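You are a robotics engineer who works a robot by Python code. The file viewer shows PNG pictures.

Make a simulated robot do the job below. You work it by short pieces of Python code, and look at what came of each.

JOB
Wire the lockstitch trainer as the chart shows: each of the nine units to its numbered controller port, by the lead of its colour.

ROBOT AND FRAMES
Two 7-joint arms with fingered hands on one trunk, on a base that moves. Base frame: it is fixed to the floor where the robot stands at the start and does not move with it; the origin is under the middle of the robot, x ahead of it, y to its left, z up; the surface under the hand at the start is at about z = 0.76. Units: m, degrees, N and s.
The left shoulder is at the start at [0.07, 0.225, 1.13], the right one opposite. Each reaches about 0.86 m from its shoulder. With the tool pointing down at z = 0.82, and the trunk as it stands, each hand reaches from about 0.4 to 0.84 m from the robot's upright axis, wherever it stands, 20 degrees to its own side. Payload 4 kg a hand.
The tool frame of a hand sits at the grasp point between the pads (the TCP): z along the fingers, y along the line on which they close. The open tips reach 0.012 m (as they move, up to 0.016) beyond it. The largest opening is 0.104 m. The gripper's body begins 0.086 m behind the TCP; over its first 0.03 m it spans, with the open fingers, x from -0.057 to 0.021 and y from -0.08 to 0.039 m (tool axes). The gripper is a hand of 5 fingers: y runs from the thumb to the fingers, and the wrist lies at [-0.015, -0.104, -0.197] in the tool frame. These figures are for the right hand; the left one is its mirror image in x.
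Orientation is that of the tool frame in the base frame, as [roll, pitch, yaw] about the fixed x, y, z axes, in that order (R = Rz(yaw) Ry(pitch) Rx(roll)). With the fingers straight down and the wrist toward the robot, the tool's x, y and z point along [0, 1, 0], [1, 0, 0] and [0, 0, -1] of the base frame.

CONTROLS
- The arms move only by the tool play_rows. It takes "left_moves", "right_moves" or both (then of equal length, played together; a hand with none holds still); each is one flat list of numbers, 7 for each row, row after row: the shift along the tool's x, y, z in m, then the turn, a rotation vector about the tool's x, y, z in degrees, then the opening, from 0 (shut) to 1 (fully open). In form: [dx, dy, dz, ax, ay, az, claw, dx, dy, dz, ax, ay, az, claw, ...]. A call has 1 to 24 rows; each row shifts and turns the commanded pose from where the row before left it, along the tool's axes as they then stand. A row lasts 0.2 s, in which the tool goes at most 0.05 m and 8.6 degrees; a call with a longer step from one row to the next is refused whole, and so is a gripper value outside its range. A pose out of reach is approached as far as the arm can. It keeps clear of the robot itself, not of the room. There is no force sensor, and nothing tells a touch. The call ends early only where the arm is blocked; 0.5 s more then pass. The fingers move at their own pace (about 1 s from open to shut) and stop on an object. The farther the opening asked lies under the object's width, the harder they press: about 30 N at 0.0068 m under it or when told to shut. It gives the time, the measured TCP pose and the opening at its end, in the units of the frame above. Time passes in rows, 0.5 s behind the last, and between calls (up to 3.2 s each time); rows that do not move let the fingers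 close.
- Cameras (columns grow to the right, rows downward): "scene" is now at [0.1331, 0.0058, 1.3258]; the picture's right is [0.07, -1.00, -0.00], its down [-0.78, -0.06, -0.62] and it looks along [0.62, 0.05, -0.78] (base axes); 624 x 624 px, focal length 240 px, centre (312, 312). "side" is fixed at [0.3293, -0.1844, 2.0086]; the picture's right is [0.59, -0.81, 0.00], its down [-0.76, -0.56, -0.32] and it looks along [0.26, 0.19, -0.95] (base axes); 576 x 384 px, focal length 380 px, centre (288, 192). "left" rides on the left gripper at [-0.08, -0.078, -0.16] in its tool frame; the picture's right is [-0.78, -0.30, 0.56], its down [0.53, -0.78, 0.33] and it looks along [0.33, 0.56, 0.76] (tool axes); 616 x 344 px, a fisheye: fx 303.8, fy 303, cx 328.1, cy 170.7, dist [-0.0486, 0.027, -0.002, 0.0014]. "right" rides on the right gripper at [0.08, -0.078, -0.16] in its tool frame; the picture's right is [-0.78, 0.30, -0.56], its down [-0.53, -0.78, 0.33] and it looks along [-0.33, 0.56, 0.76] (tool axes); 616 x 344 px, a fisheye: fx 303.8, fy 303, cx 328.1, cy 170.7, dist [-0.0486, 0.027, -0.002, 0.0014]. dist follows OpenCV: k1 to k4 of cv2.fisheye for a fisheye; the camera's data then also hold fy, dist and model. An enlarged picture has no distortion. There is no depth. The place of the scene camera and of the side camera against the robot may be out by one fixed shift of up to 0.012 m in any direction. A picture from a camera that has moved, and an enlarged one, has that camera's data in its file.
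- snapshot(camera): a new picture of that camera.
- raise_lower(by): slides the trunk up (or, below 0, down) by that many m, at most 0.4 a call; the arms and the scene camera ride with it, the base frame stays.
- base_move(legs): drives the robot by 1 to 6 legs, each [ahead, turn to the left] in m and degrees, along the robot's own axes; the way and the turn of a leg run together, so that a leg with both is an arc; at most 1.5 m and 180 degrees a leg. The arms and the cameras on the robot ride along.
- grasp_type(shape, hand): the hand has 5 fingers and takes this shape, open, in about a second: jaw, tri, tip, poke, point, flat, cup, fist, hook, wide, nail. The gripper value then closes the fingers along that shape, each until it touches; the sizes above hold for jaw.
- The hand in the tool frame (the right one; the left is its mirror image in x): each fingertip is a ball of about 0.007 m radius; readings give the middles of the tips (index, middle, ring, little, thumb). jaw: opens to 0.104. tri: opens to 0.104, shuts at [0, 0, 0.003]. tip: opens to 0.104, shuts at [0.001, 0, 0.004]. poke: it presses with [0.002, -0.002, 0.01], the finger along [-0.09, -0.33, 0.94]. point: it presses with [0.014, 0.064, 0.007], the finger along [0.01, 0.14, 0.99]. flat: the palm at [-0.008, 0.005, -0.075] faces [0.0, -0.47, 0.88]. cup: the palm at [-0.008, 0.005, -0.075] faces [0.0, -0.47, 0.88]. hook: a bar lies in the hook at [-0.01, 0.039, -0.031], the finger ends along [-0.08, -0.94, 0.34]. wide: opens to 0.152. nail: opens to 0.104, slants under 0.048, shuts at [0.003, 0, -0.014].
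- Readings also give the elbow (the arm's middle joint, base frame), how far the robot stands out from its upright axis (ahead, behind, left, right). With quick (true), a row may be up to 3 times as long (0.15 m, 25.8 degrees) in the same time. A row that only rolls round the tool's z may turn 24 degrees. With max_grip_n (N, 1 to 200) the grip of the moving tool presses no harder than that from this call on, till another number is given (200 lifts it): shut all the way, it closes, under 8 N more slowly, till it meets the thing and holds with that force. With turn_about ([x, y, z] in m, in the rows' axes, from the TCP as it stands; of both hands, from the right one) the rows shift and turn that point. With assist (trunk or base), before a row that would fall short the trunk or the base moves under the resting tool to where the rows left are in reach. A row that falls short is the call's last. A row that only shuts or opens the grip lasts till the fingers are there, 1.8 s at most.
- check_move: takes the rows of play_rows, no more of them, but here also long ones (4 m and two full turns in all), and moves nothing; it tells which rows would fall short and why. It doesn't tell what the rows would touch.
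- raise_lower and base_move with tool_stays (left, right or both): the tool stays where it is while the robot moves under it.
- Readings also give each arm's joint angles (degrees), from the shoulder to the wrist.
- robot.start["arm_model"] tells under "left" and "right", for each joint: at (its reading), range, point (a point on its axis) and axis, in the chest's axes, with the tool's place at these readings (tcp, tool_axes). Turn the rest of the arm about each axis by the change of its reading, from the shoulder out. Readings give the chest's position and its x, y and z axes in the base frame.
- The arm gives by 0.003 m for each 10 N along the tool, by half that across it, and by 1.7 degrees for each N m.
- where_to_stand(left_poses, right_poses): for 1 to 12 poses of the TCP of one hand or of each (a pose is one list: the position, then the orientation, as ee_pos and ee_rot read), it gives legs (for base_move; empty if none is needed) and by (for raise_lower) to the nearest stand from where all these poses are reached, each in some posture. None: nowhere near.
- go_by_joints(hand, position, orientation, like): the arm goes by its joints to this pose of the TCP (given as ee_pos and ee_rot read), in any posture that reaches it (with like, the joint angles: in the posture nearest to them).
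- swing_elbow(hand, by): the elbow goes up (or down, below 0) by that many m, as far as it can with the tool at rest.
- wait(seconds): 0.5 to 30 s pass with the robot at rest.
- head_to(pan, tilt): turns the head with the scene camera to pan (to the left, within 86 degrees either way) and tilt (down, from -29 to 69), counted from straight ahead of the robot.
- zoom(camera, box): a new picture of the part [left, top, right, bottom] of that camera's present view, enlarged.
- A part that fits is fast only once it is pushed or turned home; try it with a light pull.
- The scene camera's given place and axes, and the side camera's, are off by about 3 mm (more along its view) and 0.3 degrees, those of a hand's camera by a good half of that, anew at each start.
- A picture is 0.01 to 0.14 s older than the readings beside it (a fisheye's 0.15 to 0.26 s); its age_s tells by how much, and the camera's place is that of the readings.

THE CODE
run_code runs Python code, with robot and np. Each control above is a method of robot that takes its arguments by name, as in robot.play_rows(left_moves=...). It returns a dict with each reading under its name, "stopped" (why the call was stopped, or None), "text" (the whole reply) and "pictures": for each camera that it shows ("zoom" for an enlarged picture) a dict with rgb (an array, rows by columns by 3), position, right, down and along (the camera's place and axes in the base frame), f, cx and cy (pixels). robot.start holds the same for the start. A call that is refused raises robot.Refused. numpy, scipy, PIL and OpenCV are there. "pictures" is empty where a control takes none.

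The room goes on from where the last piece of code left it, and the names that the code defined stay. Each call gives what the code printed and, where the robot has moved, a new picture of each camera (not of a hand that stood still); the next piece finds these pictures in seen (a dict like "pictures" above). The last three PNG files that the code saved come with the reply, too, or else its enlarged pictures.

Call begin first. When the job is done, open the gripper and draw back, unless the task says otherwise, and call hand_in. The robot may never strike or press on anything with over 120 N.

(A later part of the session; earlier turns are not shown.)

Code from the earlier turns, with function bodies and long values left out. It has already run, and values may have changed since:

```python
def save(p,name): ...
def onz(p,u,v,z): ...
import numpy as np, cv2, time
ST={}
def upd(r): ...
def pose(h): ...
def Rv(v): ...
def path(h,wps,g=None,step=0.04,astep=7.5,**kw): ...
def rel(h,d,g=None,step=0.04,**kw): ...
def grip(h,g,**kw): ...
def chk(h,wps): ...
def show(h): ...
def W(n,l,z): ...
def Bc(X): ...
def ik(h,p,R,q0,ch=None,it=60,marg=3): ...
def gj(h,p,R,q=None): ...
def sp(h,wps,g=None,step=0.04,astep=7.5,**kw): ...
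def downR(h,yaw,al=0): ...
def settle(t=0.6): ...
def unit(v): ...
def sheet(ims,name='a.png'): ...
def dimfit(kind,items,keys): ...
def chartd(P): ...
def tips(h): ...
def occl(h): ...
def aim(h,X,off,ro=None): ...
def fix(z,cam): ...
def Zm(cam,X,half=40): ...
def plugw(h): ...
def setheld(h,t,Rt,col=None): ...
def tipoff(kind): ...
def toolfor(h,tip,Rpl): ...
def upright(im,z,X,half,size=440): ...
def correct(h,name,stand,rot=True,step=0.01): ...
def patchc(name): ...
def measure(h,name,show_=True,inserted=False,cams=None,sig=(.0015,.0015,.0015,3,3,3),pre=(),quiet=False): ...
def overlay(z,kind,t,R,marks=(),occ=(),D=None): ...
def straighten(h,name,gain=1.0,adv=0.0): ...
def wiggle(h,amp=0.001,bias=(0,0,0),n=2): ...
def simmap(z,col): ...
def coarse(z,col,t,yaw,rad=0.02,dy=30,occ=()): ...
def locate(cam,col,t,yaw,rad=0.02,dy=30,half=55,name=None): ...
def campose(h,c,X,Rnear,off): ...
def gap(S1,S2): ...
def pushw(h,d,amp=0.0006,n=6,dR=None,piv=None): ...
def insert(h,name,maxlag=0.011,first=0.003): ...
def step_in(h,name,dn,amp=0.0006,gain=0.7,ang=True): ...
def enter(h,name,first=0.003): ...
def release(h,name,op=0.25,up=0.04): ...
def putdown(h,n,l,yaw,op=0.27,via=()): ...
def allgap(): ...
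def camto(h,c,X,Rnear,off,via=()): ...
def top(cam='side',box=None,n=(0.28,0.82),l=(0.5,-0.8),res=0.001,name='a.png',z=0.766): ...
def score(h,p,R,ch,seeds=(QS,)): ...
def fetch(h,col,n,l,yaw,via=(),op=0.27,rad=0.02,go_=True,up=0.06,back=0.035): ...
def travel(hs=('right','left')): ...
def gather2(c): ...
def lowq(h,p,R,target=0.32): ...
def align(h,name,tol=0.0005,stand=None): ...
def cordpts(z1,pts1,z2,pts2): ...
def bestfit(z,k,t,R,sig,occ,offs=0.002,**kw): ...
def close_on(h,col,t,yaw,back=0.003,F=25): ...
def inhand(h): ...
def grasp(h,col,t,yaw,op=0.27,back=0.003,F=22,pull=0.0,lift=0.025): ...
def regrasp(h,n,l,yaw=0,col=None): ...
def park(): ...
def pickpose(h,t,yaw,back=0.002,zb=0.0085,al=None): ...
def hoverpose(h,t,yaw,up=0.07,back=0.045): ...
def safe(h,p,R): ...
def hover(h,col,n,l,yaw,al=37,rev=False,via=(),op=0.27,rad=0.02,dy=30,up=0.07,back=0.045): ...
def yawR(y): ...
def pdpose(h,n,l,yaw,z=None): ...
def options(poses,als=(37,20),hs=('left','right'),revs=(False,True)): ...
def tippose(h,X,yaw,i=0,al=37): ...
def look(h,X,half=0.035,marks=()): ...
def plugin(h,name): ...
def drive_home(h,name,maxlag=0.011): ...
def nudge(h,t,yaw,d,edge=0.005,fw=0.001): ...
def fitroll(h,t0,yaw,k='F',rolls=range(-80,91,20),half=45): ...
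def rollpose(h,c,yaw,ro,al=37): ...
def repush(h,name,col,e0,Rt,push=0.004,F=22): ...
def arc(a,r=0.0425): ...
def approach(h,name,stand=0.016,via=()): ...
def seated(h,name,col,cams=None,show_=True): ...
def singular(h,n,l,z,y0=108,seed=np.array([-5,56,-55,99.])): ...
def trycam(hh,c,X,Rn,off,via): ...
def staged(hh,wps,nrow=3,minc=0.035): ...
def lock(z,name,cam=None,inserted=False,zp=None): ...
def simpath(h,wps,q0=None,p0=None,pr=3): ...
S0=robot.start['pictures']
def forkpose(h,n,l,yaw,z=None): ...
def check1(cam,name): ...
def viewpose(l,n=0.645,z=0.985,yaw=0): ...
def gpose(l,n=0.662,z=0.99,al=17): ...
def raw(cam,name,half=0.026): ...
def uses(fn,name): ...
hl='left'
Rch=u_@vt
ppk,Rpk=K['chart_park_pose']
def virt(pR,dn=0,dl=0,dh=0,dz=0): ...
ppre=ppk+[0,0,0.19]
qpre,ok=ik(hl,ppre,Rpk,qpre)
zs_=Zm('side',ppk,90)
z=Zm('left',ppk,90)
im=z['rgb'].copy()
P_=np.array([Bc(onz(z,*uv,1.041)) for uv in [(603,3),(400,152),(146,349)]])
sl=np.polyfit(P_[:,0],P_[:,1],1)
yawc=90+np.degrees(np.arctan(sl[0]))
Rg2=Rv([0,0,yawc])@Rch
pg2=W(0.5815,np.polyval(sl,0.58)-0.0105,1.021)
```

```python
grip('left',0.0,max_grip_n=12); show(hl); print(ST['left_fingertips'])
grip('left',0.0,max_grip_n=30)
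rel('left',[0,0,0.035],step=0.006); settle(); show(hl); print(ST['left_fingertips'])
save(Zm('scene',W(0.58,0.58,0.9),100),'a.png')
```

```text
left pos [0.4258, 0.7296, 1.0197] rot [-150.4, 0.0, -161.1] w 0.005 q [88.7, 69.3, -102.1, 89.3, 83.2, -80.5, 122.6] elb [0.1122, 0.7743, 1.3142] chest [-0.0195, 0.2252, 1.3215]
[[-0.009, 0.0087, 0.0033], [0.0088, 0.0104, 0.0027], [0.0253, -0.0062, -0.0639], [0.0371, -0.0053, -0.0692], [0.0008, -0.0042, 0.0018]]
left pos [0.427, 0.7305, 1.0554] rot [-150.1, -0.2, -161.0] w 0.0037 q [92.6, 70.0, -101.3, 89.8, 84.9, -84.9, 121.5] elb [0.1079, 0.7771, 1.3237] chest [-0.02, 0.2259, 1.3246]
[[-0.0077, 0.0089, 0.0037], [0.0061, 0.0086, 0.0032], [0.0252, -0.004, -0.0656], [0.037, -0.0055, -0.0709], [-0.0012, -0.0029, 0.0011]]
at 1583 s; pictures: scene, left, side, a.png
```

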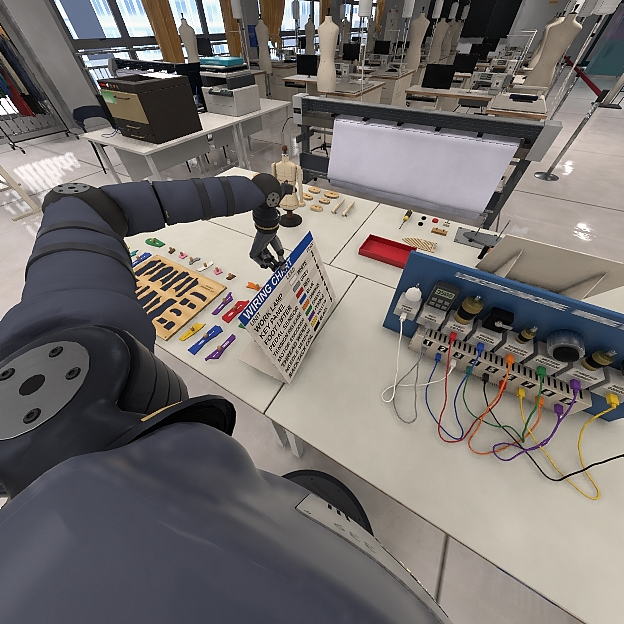

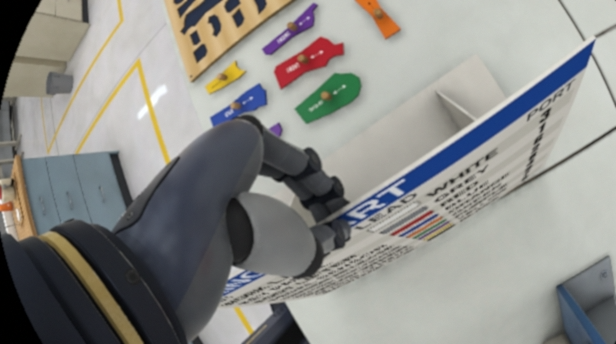

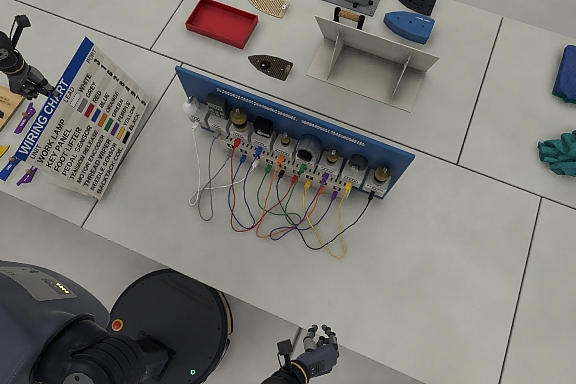

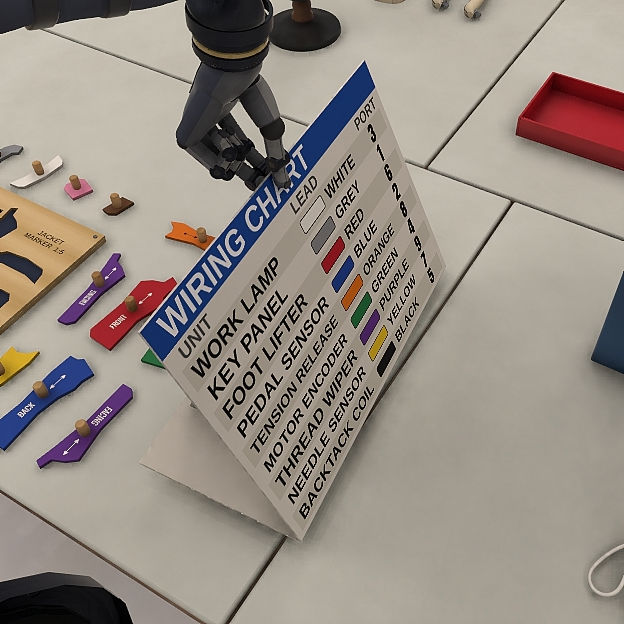

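```python
p0,R0=pose(hl)
wp=[(W(0.58,0.61,1.10),R0),(W(0.50,0.55,1.10),Rv([0,0,50])@Rch),(W(0.44,0.45,1.10),Rch)]
print(chk(hl,wp)[:120]); 
path(hl,wp,step=0.015,astep=3.5); settle(); show(hl); print(ST['left_fingertips'])
upd(robot.head_to(pan=10,tilt=55));
```

```text
every row is in reach
left fingertips at the last pose, as now bent (base frame): [[0.336, 0.531, 1.092], [0.333, 0.545,
left pos [0.3278, 0.5382, 1.0995] rot [-150.1, -0.4, 103.5] w 0.0023 q [99.8, 68.5, -100.3, 125.9, 85.7, -84.1, 63.1] elb [0.1154, 0.7723, 1.3379] chest [-0.019, 0.2247, 1.3185]
[[-0.0098, 0.0069, 0.0015], [0.0048, 0.008, 0.0033], [0.0252, -0.004, -0.0656], [0.037, -0.0055, -0.0709], [0.0003, -0.0037, 0.0021]]
at 1592 s; pictures: scene, left, side
```

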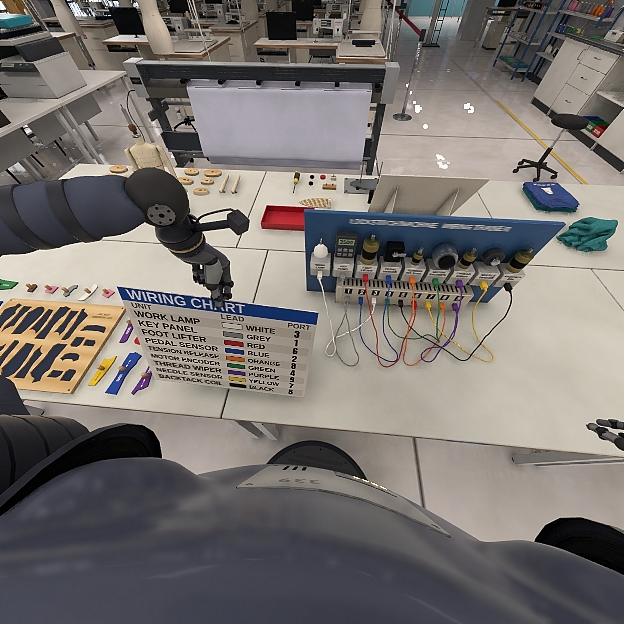

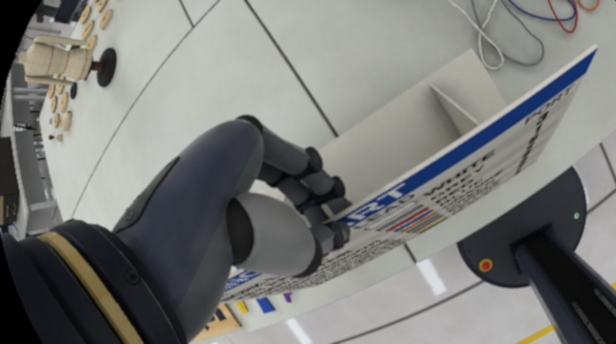

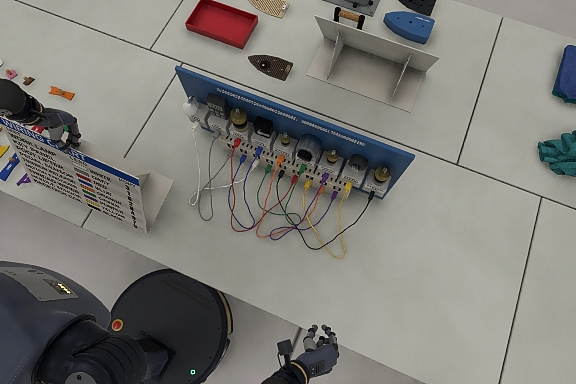

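```python
wp=[(W(0.405,0.30,1.10),Rch),(W(0.385,0.15,1.10),Rch),(W(0.378,0.05,1.09),Rch),(W(0.375,0.05,1.06),Rch)]
qe=simpath(hl,wp,pr=3); print(chk(hl,wp)[:120])
t_=chk(hl,wp)
if t_.startswith('every row'):
    path(hl,wp,step=0.015,astep=3.5); settle(); show(hl); print(ST['left_fingertips'],allgap())
```

```text
0 True [0.434 0.42  1.1  ] [ 100.   64. -100.  127.   86.  -84.   69.] [0.183 0.257 0.348] 17
3 True [0.412 0.33  1.1  ] [ 99.  48. -99. 129.  86. -84.  86.] [0.243 0.24  0.348] 15
6 True [0.397 0.24  1.1  ] [ 98.  30. -97. 123.  87. -84.  98.] [0.257 0.246 0.348] 21
9 True [0.385 0.15  1.1  ] [ 97.  13. -96. 113.  88. -85. 105.] [0.284 0.257 0.348] 30
12 True [0.378 0.05  1.09 ] [ 95.  -4. -96.  96.  88. -85. 105.] [0.31  0.261 0.338] 19
13 True [0.375 0.05  1.06 ] [ 93.  -5. -99.  96.  85. -83. 106.] [0.305 0.258 0.308] 18
every row is in reach
left fingertips at the last pose, as now bent (base frame): [[0.361, 0.126, 1.054], [0.356, 0.144,
left pos [0.353, 0.1325, 1.0624] rot [-150.3, 0.3, 102.9] w 0.0039 q [85.5, -3.9, -93.1, 96.2, 78.0, -89.3, 105.5] elb [0.3477, 0.4602, 1.2982] chest [-0.0197, 0.224, 1.3261]
[[-0.0079, 0.009, 0.0022], [0.0099, 0.0078, 0.0037], [0.0252, -0.004, -0.0656], [0.037, -0.0055, -0.0709], [0.0011, -0.0035, 0.0016]] 0.2368144053696886
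at 1600 s; pictures: scene, left, side
```

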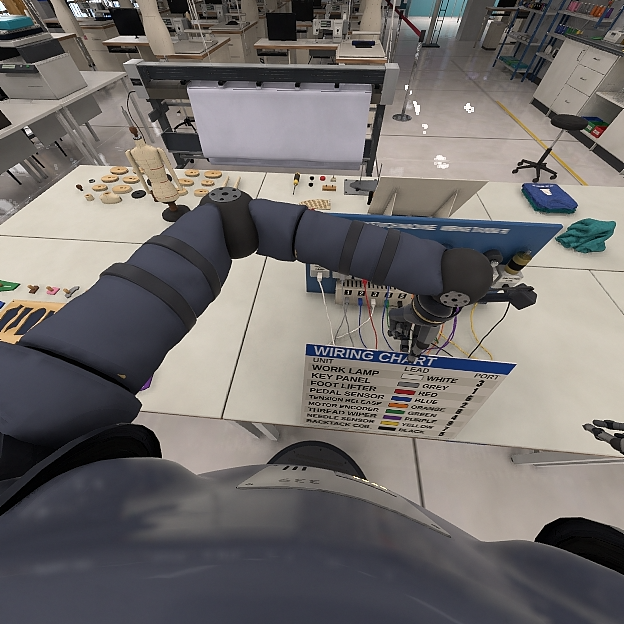

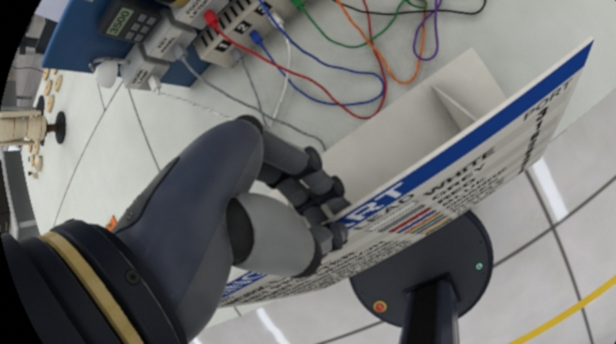

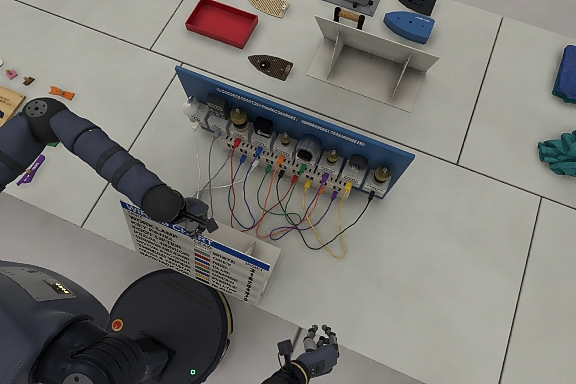

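```python
wp=[(W(0.37,-0.34,0.95),downR('right',45,40)),(W(0.47,-0.31,0.87),downR('right',65,45))]
qe=simpath('right',wp,pr=2); t_=chk('right',wp); print(t_[:100])
if t_.startswith('every row'): sp('right',wp,step=0.025); settle(); show('right'); print(allgap())
zr=Zm('right',W(0.40,-0.15,0.78),110); save(zr,'a.png')
zl=Zm('left',W(0.44,-0.10,0.80),80); save(zl,'b.png')
```

```text
0 True [ 0.31  -0.333  0.974] [-63.  42.  43. 118.  41. -27.  74.] [0.749 0.4   0.215] 3
2 True [ 0.35  -0.338  0.958] [-63.  55.  37. 106.  66. -15.  52.] [0.759 0.353 0.198] 3
4 True [ 0.395 -0.333  0.93 ] [-46.  61.  22.  93. 109. -18.   5.] [0.755 0.3   0.168] 20
6 True [ 0.445 -0.318  0.89 ] [-17.  54.   6.  76. 115. -33. -14.] [0.735 0.242 0.126] 49
7 True [ 0.47 -0.31  0.87] [ -5.  50.   0.  65. 115. -41. -22.] [0.725 0.213 0.104] 49
every row is in reach
right fingertips at the last pose, as now bent (base frame): [[0.54, -0.194, 0
right pos [0.53, -0.1955, 0.8694] rot [-179.9, -45.1, 78.1] w 0.0092 q [-4.1, 48.6, 3.0, 64.1, 111.4, -43.4, -21.5] elb [0.1227, -0.2306, 1.108] chest [-0.0185, 0.2252, 1.3282]
0.22478701743340065
at 1604 s; pictures: scene, right, side, a.png, b.png
```

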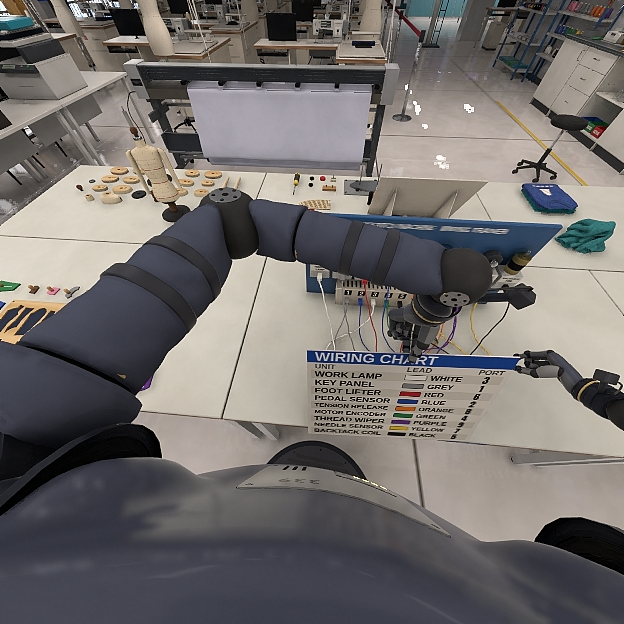

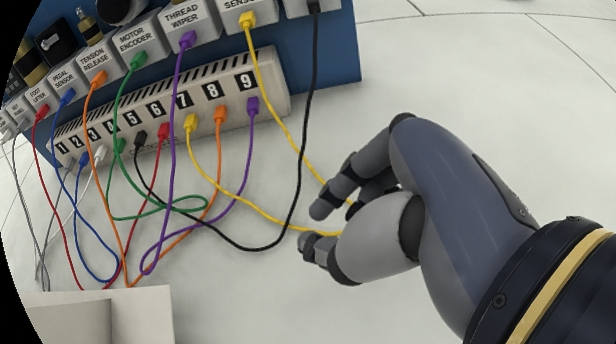

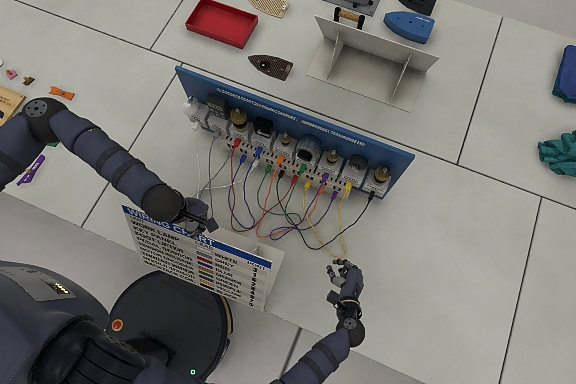

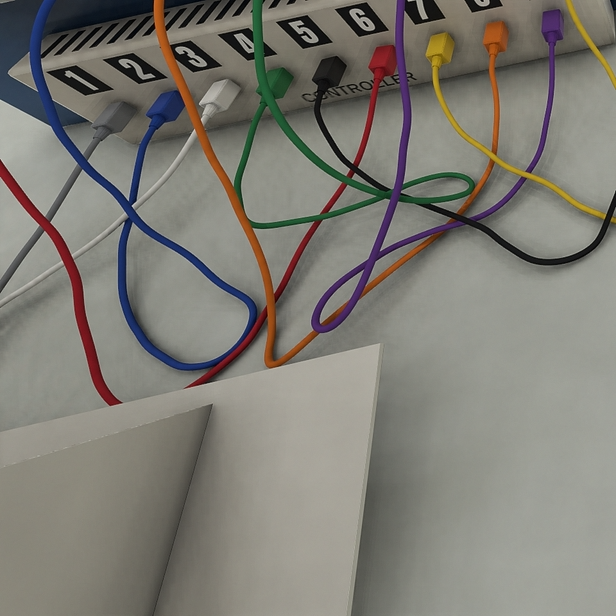

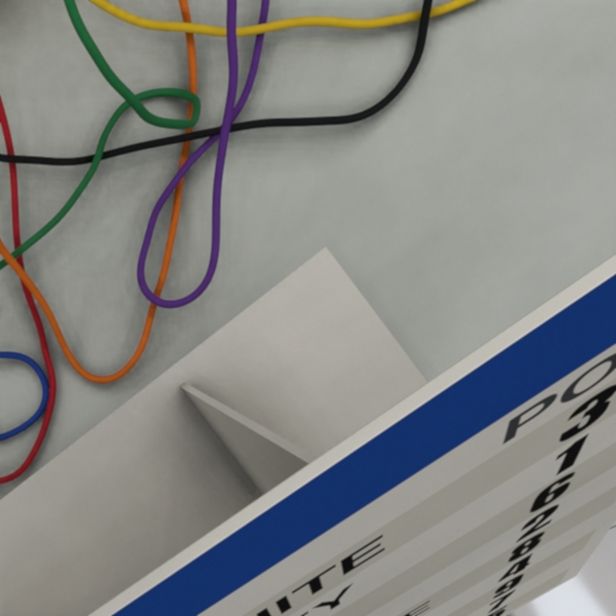

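```python
show(hl); print(Bc(pose(hl)[0]),ST['left_fingertips'])
def tri2(obs):
    M=np.zeros((3,3)); b=np.zeros(3); rays=[]
    for z,(u,v) in obs:
        o=np.array(z['position']); d=unit(onz(z,u,v,0.7)-o); Pm=np.eye(3)-np.outer(d,d); M+=Pm; b+=Pm@o; rays.append((o,Pm))
    X=np.linalg.solve(M,b); return Bc(X),[round(float(np.linalg.norm(Pm@(X-o)))*1000,1) for o,Pm in rays]
print(tri2([(zr,(380,344)),(zl,(326,247))]))
zsd=Zm('side',W(0.38,0.05,0.85),100); save(zsd,'a.png')
```

```text
left pos [0.3526, 0.1325, 1.0628] rot [-150.1, 0.3, 102.9] w 0.0032 q [85.4, -3.9, -93.1, 96.0, 78.2, -89.3, 105.3] elb [0.3477, 0.4602, 1.2982] chest [-0.0185, 0.2252, 1.3282]
[0.3735 0.0491 1.0628] [[-0.0089, 0.0088, 0.0029], [0.0071, 0.0094, 0.0033], [0.0252, -0.004, -0.0656], [0.037, -0.0055, -0.0709], [-0.001, -0.0023, 0.0022]]
(array([ 0.4627, -0.1585,  0.8145]), [0.6, 0.6])
at 1604 s; pictures: a.png
```

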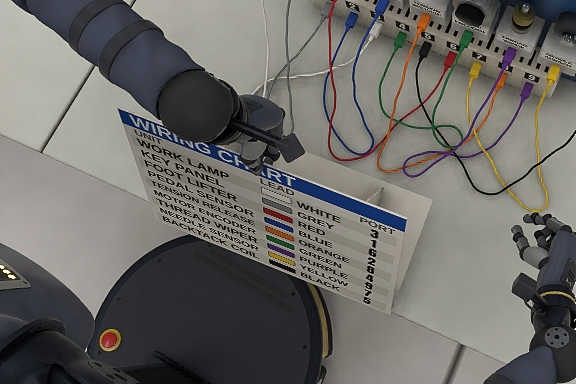

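```python
a_=Bc(onz(zsd,118,109,1.082)); b_=Bc(onz(zsd,408,221,1.082)); print(a_,b_,np.degrees(np.arctan2(b_[0]-a_[0],a_[1]-b_[1])))
wp=[(W(0.367,0.05,1.05),Rch),(W(0.367,0.05,1.036),Rch),(W(0.382,0.05,1.030),Rch)]
path(hl,wp,step=0.004,astep=2); settle(); show(hl); print(Bc(pose(hl)[0]))
zr=Zm('right',W(0.43,-0.13,0.78),90); save(zr,'a.png')
zl=Zm('left',W(0.44,-0.08,0.78),80); save(zl,'b.png')
```

```text
[0.3706 0.2466 1.082 ] [ 0.387  -0.1671  1.082 ] 2.2712619860102077
left pos [0.3609, 0.1365, 1.0285] rot [-150.1, -0.2, 103.0] w 0.0032 q [79.2, -3.6, -93.4, 93.4, 72.2, -89.6, 102.6] elb [0.3405, 0.4628, 1.2673] chest [-0.0191, 0.2243, 1.3293]
[0.3824 0.0511 1.0285]
at 1607 s; pictures: scene, left, side, a.png, b.png
```

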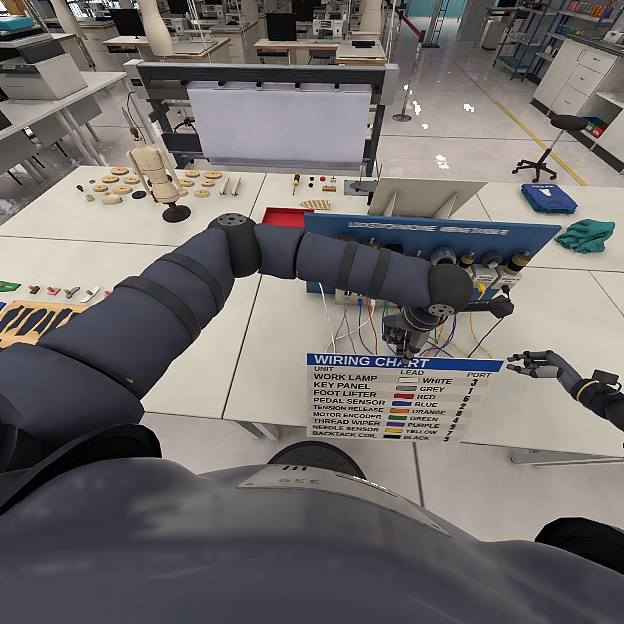

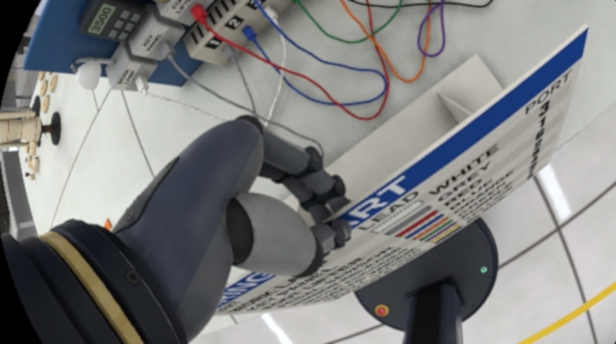

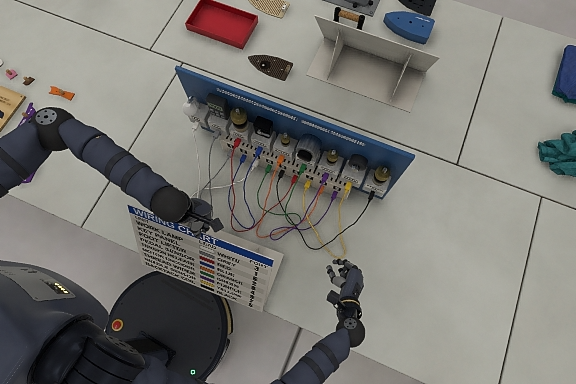

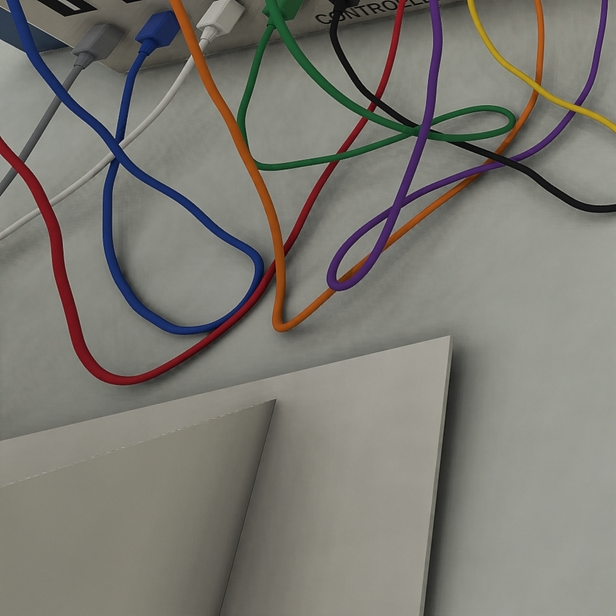

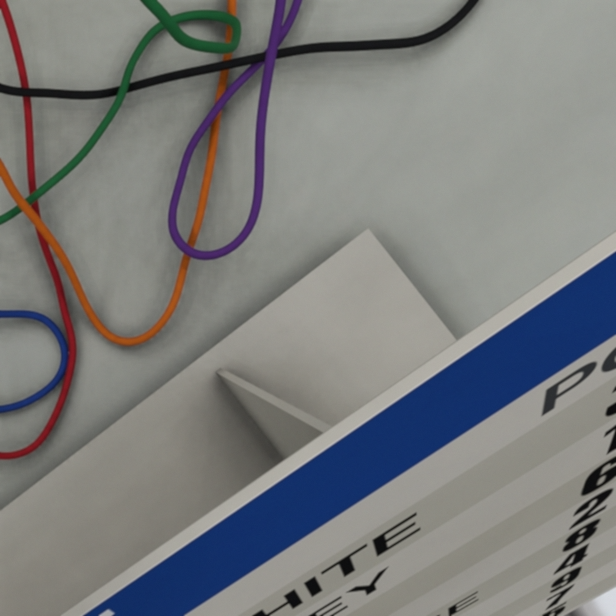

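```python
print(tri2([(zr,(450,336)),(zl,(369,229))]))
path(hl,[(W(0.392,0.051,1.0245),Rch),(W(0.398,0.051,1.0215),Rch)],step=0.003,astep=2); settle(); show(hl); print(Bc(pose(hl)[0]))
zr=Zm('right',W(0.43,-0.13,0.78),90); save(zr,'a.png')
zl=Zm('left',W(0.44,-0.08,0.78),80); save(zl,'b.png')
```

```text
(array([ 0.4588, -0.1555,  0.7779]), [0.4, 0.4])
left pos [0.3746, 0.1393, 1.0216] rot [-150.1, -0.1, 103.4] w 0.0038 q [78.7, -3.3, -93.6, 90.8, 71.7, -88.7, 100.4] elb [0.343, 0.4655, 1.2625] chest [-0.0192, 0.2245, 1.3293]
[0.3964 0.0508 1.0216]
at 1609 s; pictures: scene, left, side, a.png, b.png
```

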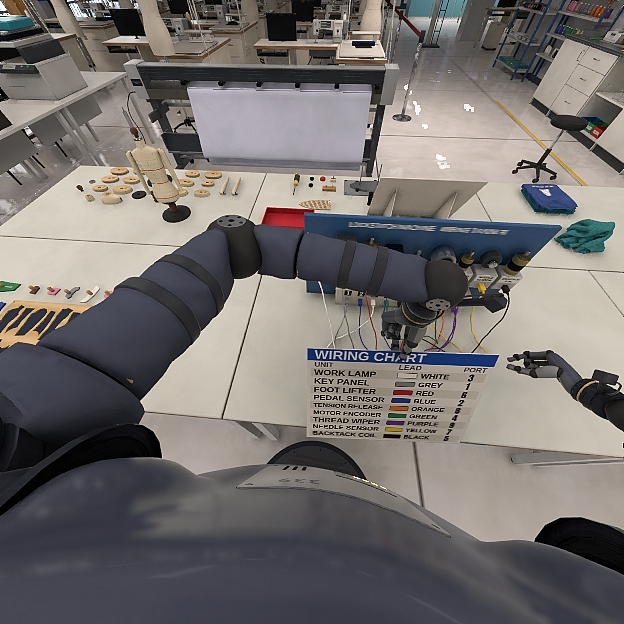

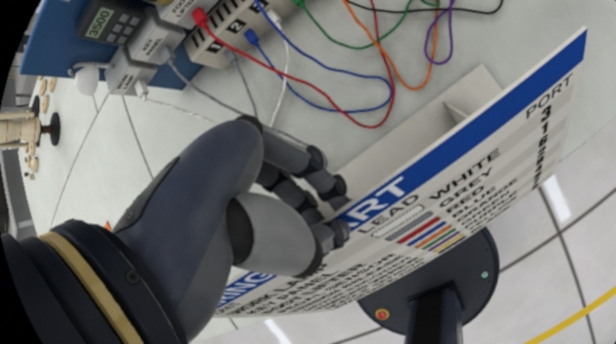

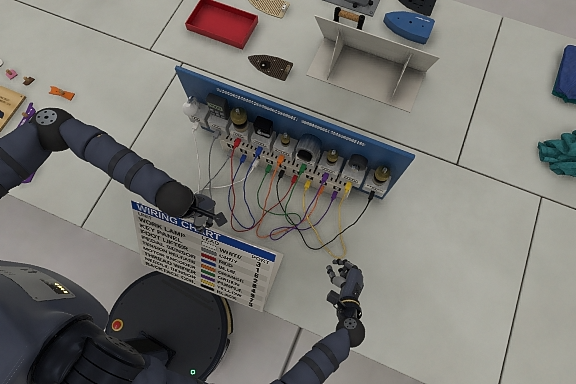

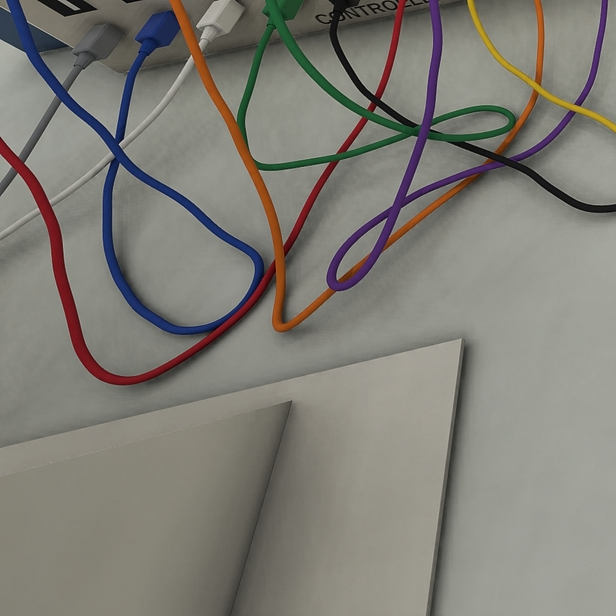

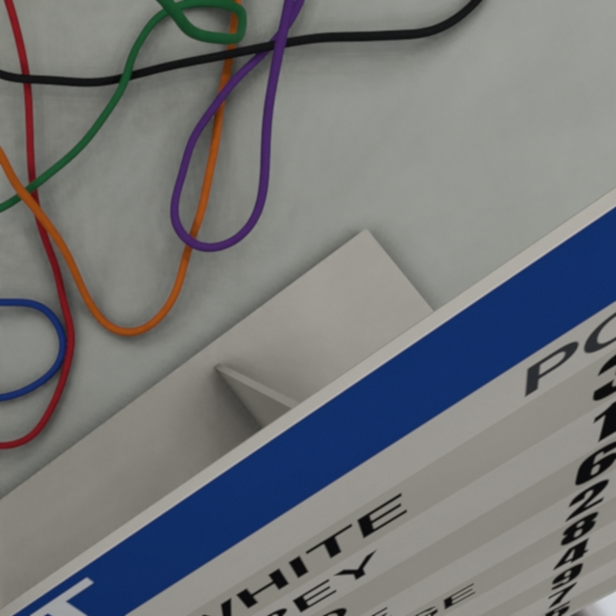

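```python
print(tri2([(zr,(462,339)),(zl,(366,230))]))
path(hl,[(W(0.401,0.051,1.0200),Rch)],step=0.002); settle(); print(Bc(pose(hl)[0]))
zr1=Zm('right',W(0.43,-0.13,0.78),90)
path(hl,[(W(0.426,0.051,1.0200),Rch)],step=0.003); settle(); print(Bc(pose(hl)[0]),ST['left_fingertips'])
zr=Zm('right',W(0.43,-0.13,0.78),90); sheet([zr1['rgb'],zr['rgb']])
zl=Zm('left',W(0.47,-0.02,0.78),110); save(zl,'b.png')
```

```text
(array([ 0.4591, -0.1546,  0.7674]), [0.9, 0.9])
[0.4019 0.0518 1.0203]
[0.4261 0.0512 1.0199] [[-0.0047, 0.0084, 0.0036], [0.0125, 0.0084, 0.004], [0.0252, -0.004, -0.0656], [0.037, -0.0055, -0.0709], [0.0018, -0.0036, 0.0013]]
at 1615 s; pictures: scene, left, side, a.png, b.png
```

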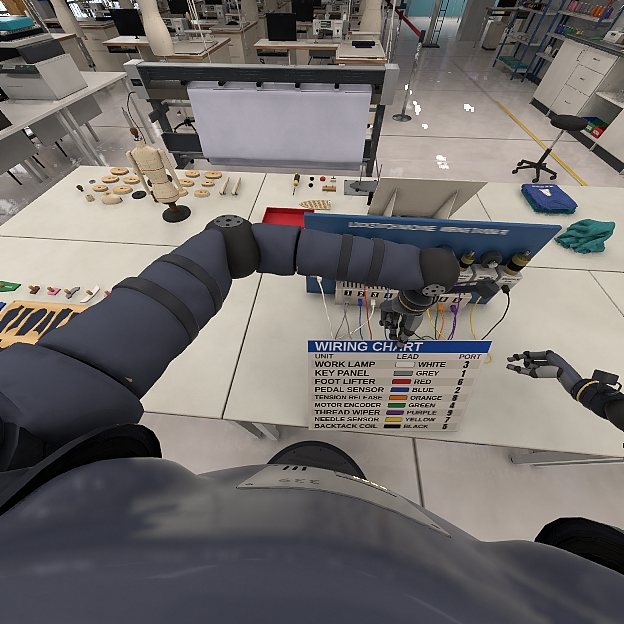

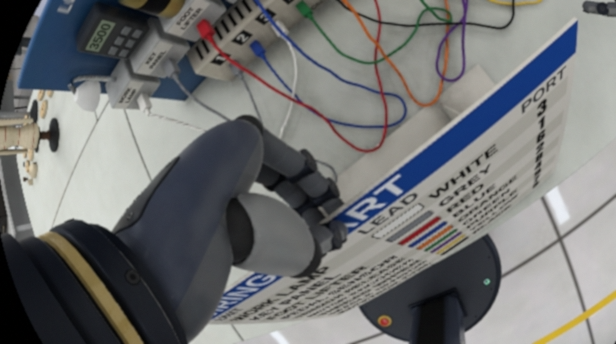

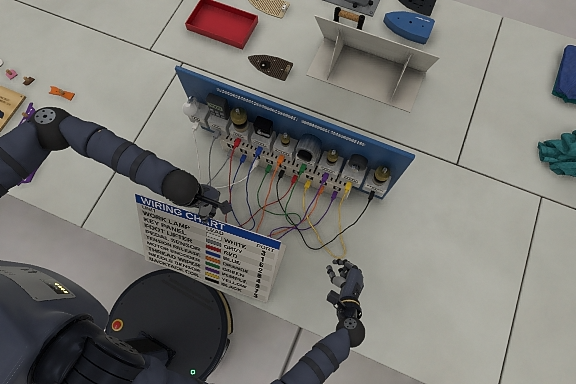

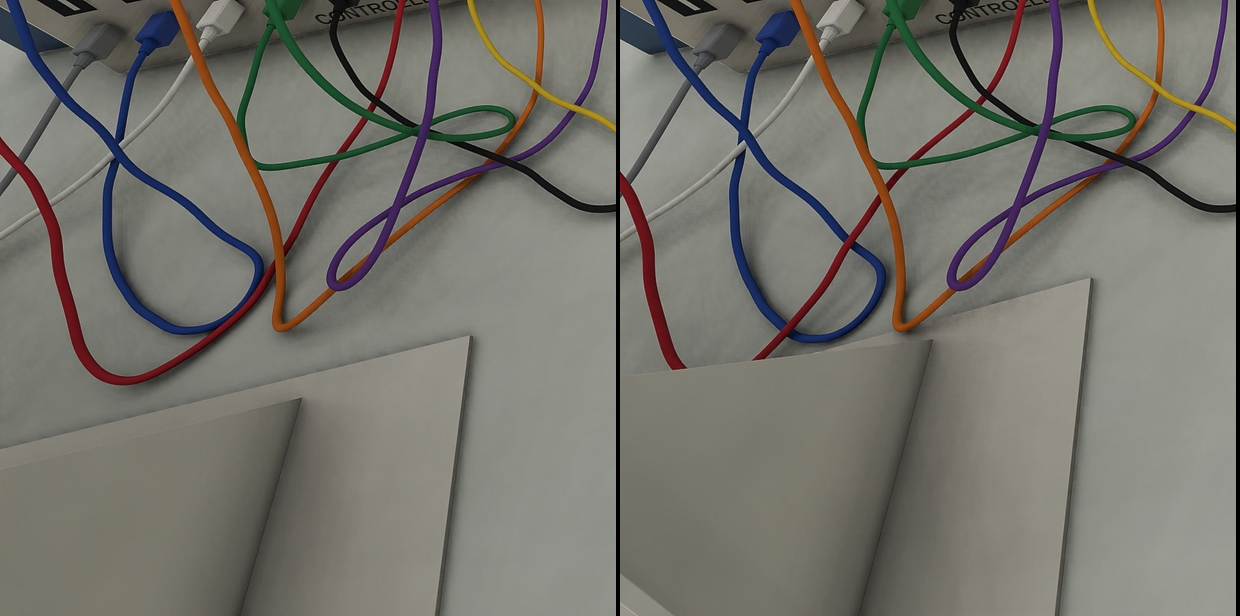

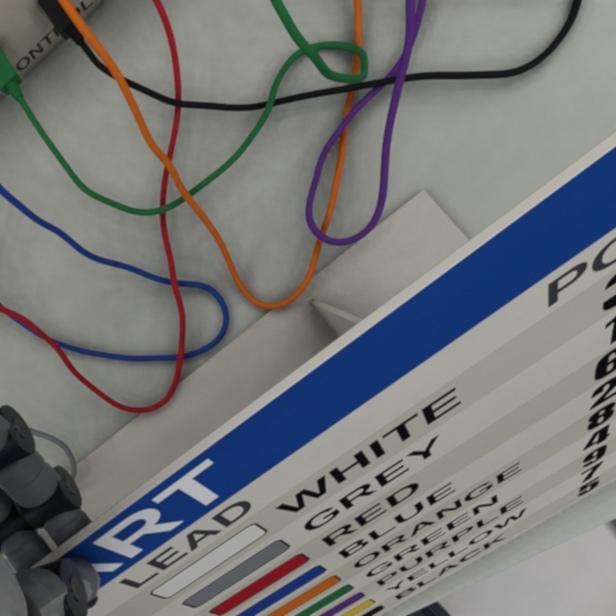

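```python
R2=Rv([0,0,-1.5])@Rch
path(hl,[(W(0.452,0.051,1.0200),R2)],step=0.003); settle(); print(Bc(pose(hl)[0]),ST['left_fingertips'])
zr=Zm('right',W(0.48,-0.10,0.78),100); save(zr,'a.png')
zl=Zm('left',W(0.52,0.0,0.78),130); save(zl,'b.png')
```

```text
[0.4519 0.0493 1.019 ] [[-0.0075, 0.0078, 0.0012], [0.011, 0.0076, 0.0032], [0.0252, -0.004, -0.0656], [0.037, -0.0055, -0.0709], [0.0032, -0.0036, 0.0016]]
at 1617 s; pictures: scene, left, side, a.png, b.png
```

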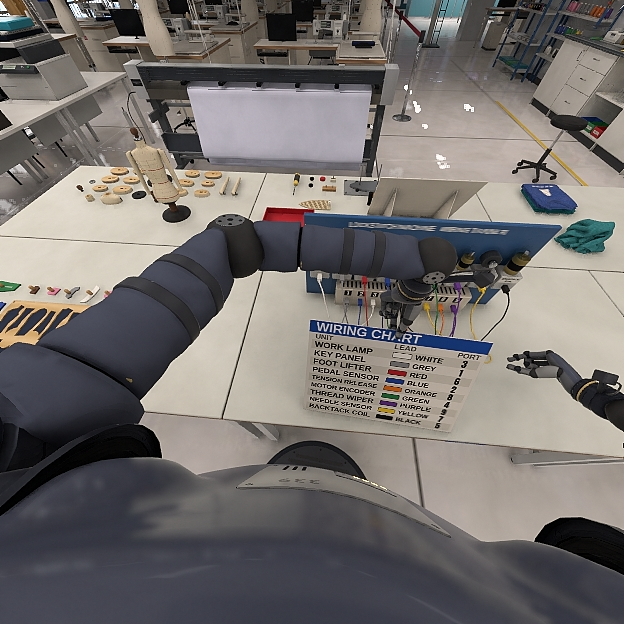

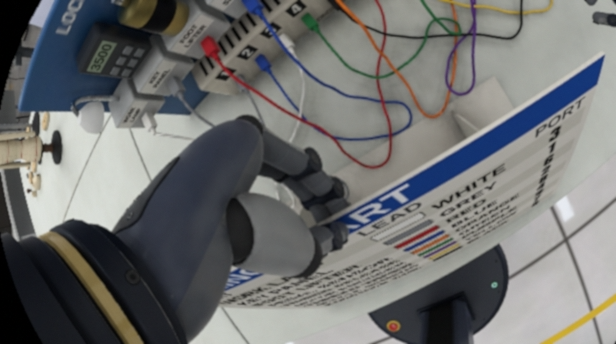

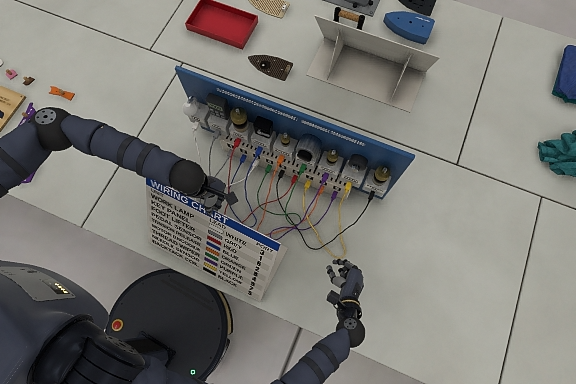

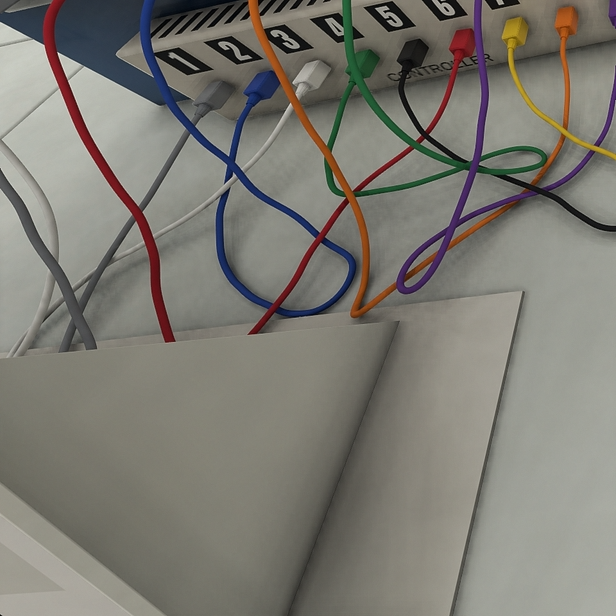

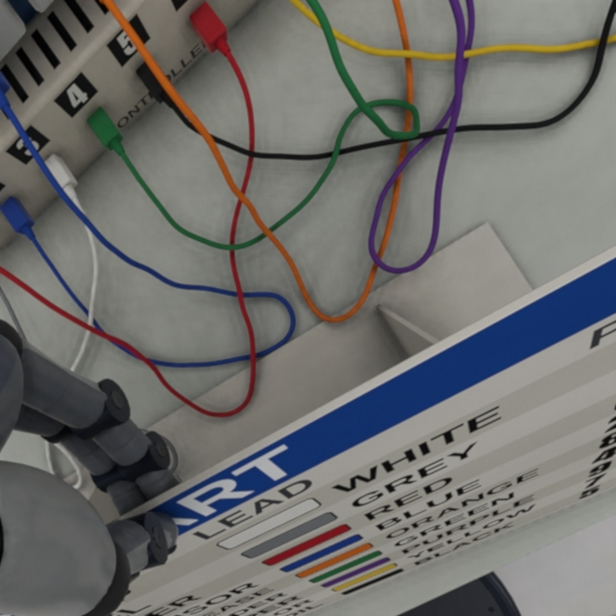

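```python
R2=Rv([0,0,1.0])@Rch
path(hl,[(W(0.453,0.051,1.0210),R2),(W(0.474,0.051,1.0208),R2)],step=0.003,astep=1); settle(); print(Bc(pose(hl)[0]),ST['left_fingertips'])
zr=Zm('right',W(0.50,-0.10,0.78),100); save(zr,'a.png')
zl=Zm('left',W(0.54,0.0,0.78),130); save(zl,'b.png')
```

```text
[0.4736 0.0508 1.022 ] [[-0.0089, 0.0076, 0.0022], [0.0083, 0.0092, 0.0036], [0.0252, -0.004, -0.0656], [0.037, -0.0055, -0.0709], [0.0015, -0.0033, 0.0015]]
at 1621 s; pictures: scene, left, side, a.png, b.png
```

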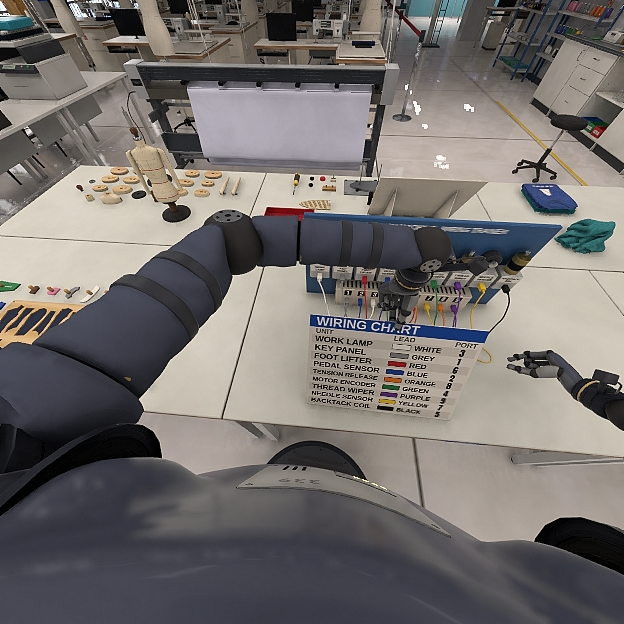

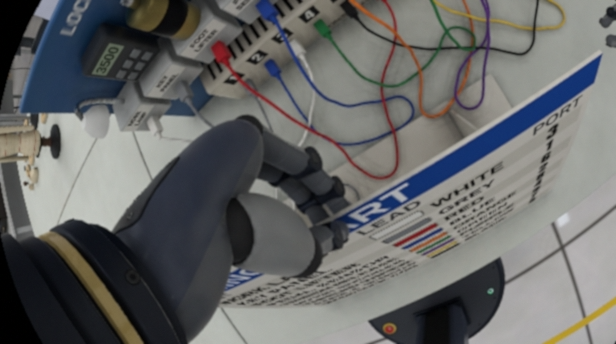

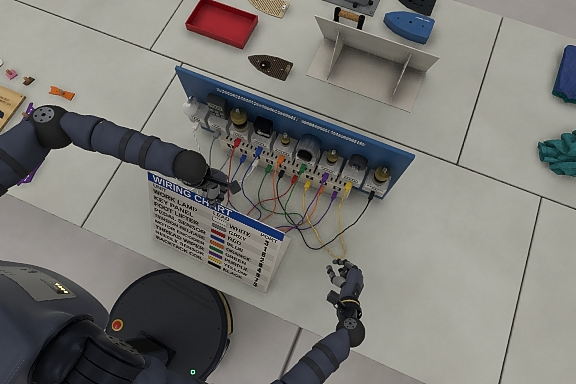

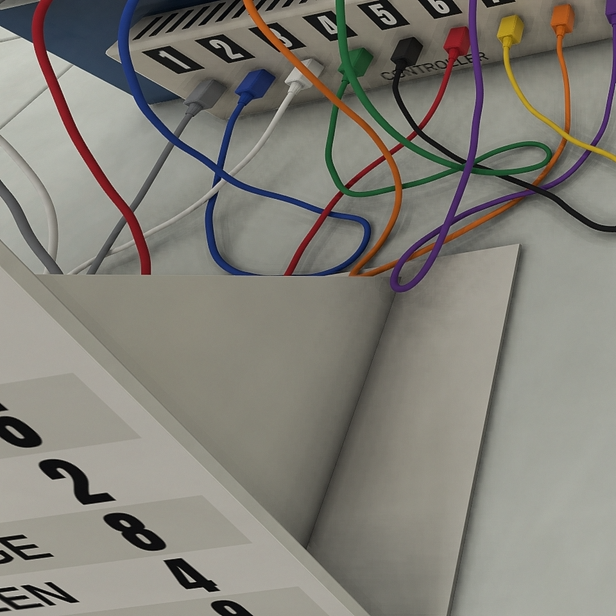

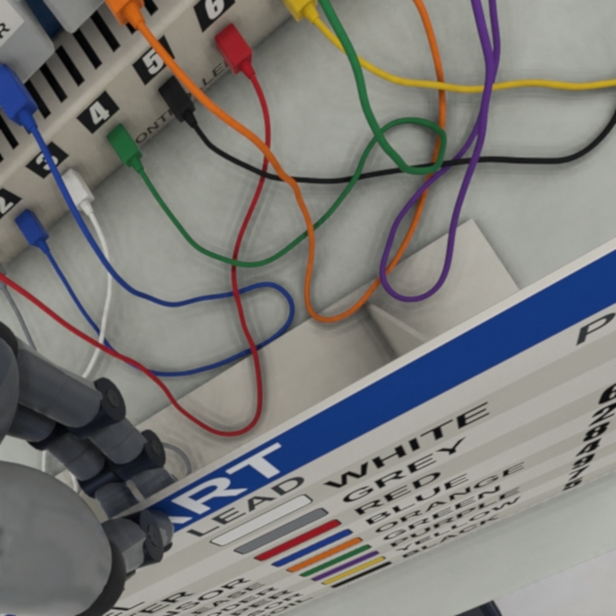

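```python
R2=Rv([0,0,3.0])@Rch
path(hl,[(W(0.479,0.050,1.0212),R2),(W(0.479,0.050,1.0197),R2)],step=0.002,astep=1); settle(); print(Bc(pose(hl)[0]))
grip('left',0.5); settle(0.6); show(hl)
s1=robot.snapshot(camera='side')['pictures']['side']['rgb']
sheet([cv2.resize(x[140:320,120:320],None,fx=4,fy=4,interpolation=cv2.INTER_CUBIC) for x in (S0['side']['rgb'],s1)])
```

```text
[0.4802 0.0523 1.0193]
left pos [0.4547, 0.16, 1.0189] rot [-149.9, 0.1, 106.0] w 0.0514 q [79.6, -3.2, -92.5, 75.9, 73.5, -85.3, 88.3] elb [0.345, 0.4624, 1.2661] chest [-0.019, 0.2239, 1.3287]
at 1625 s; pictures: scene, left, side, a.png
```

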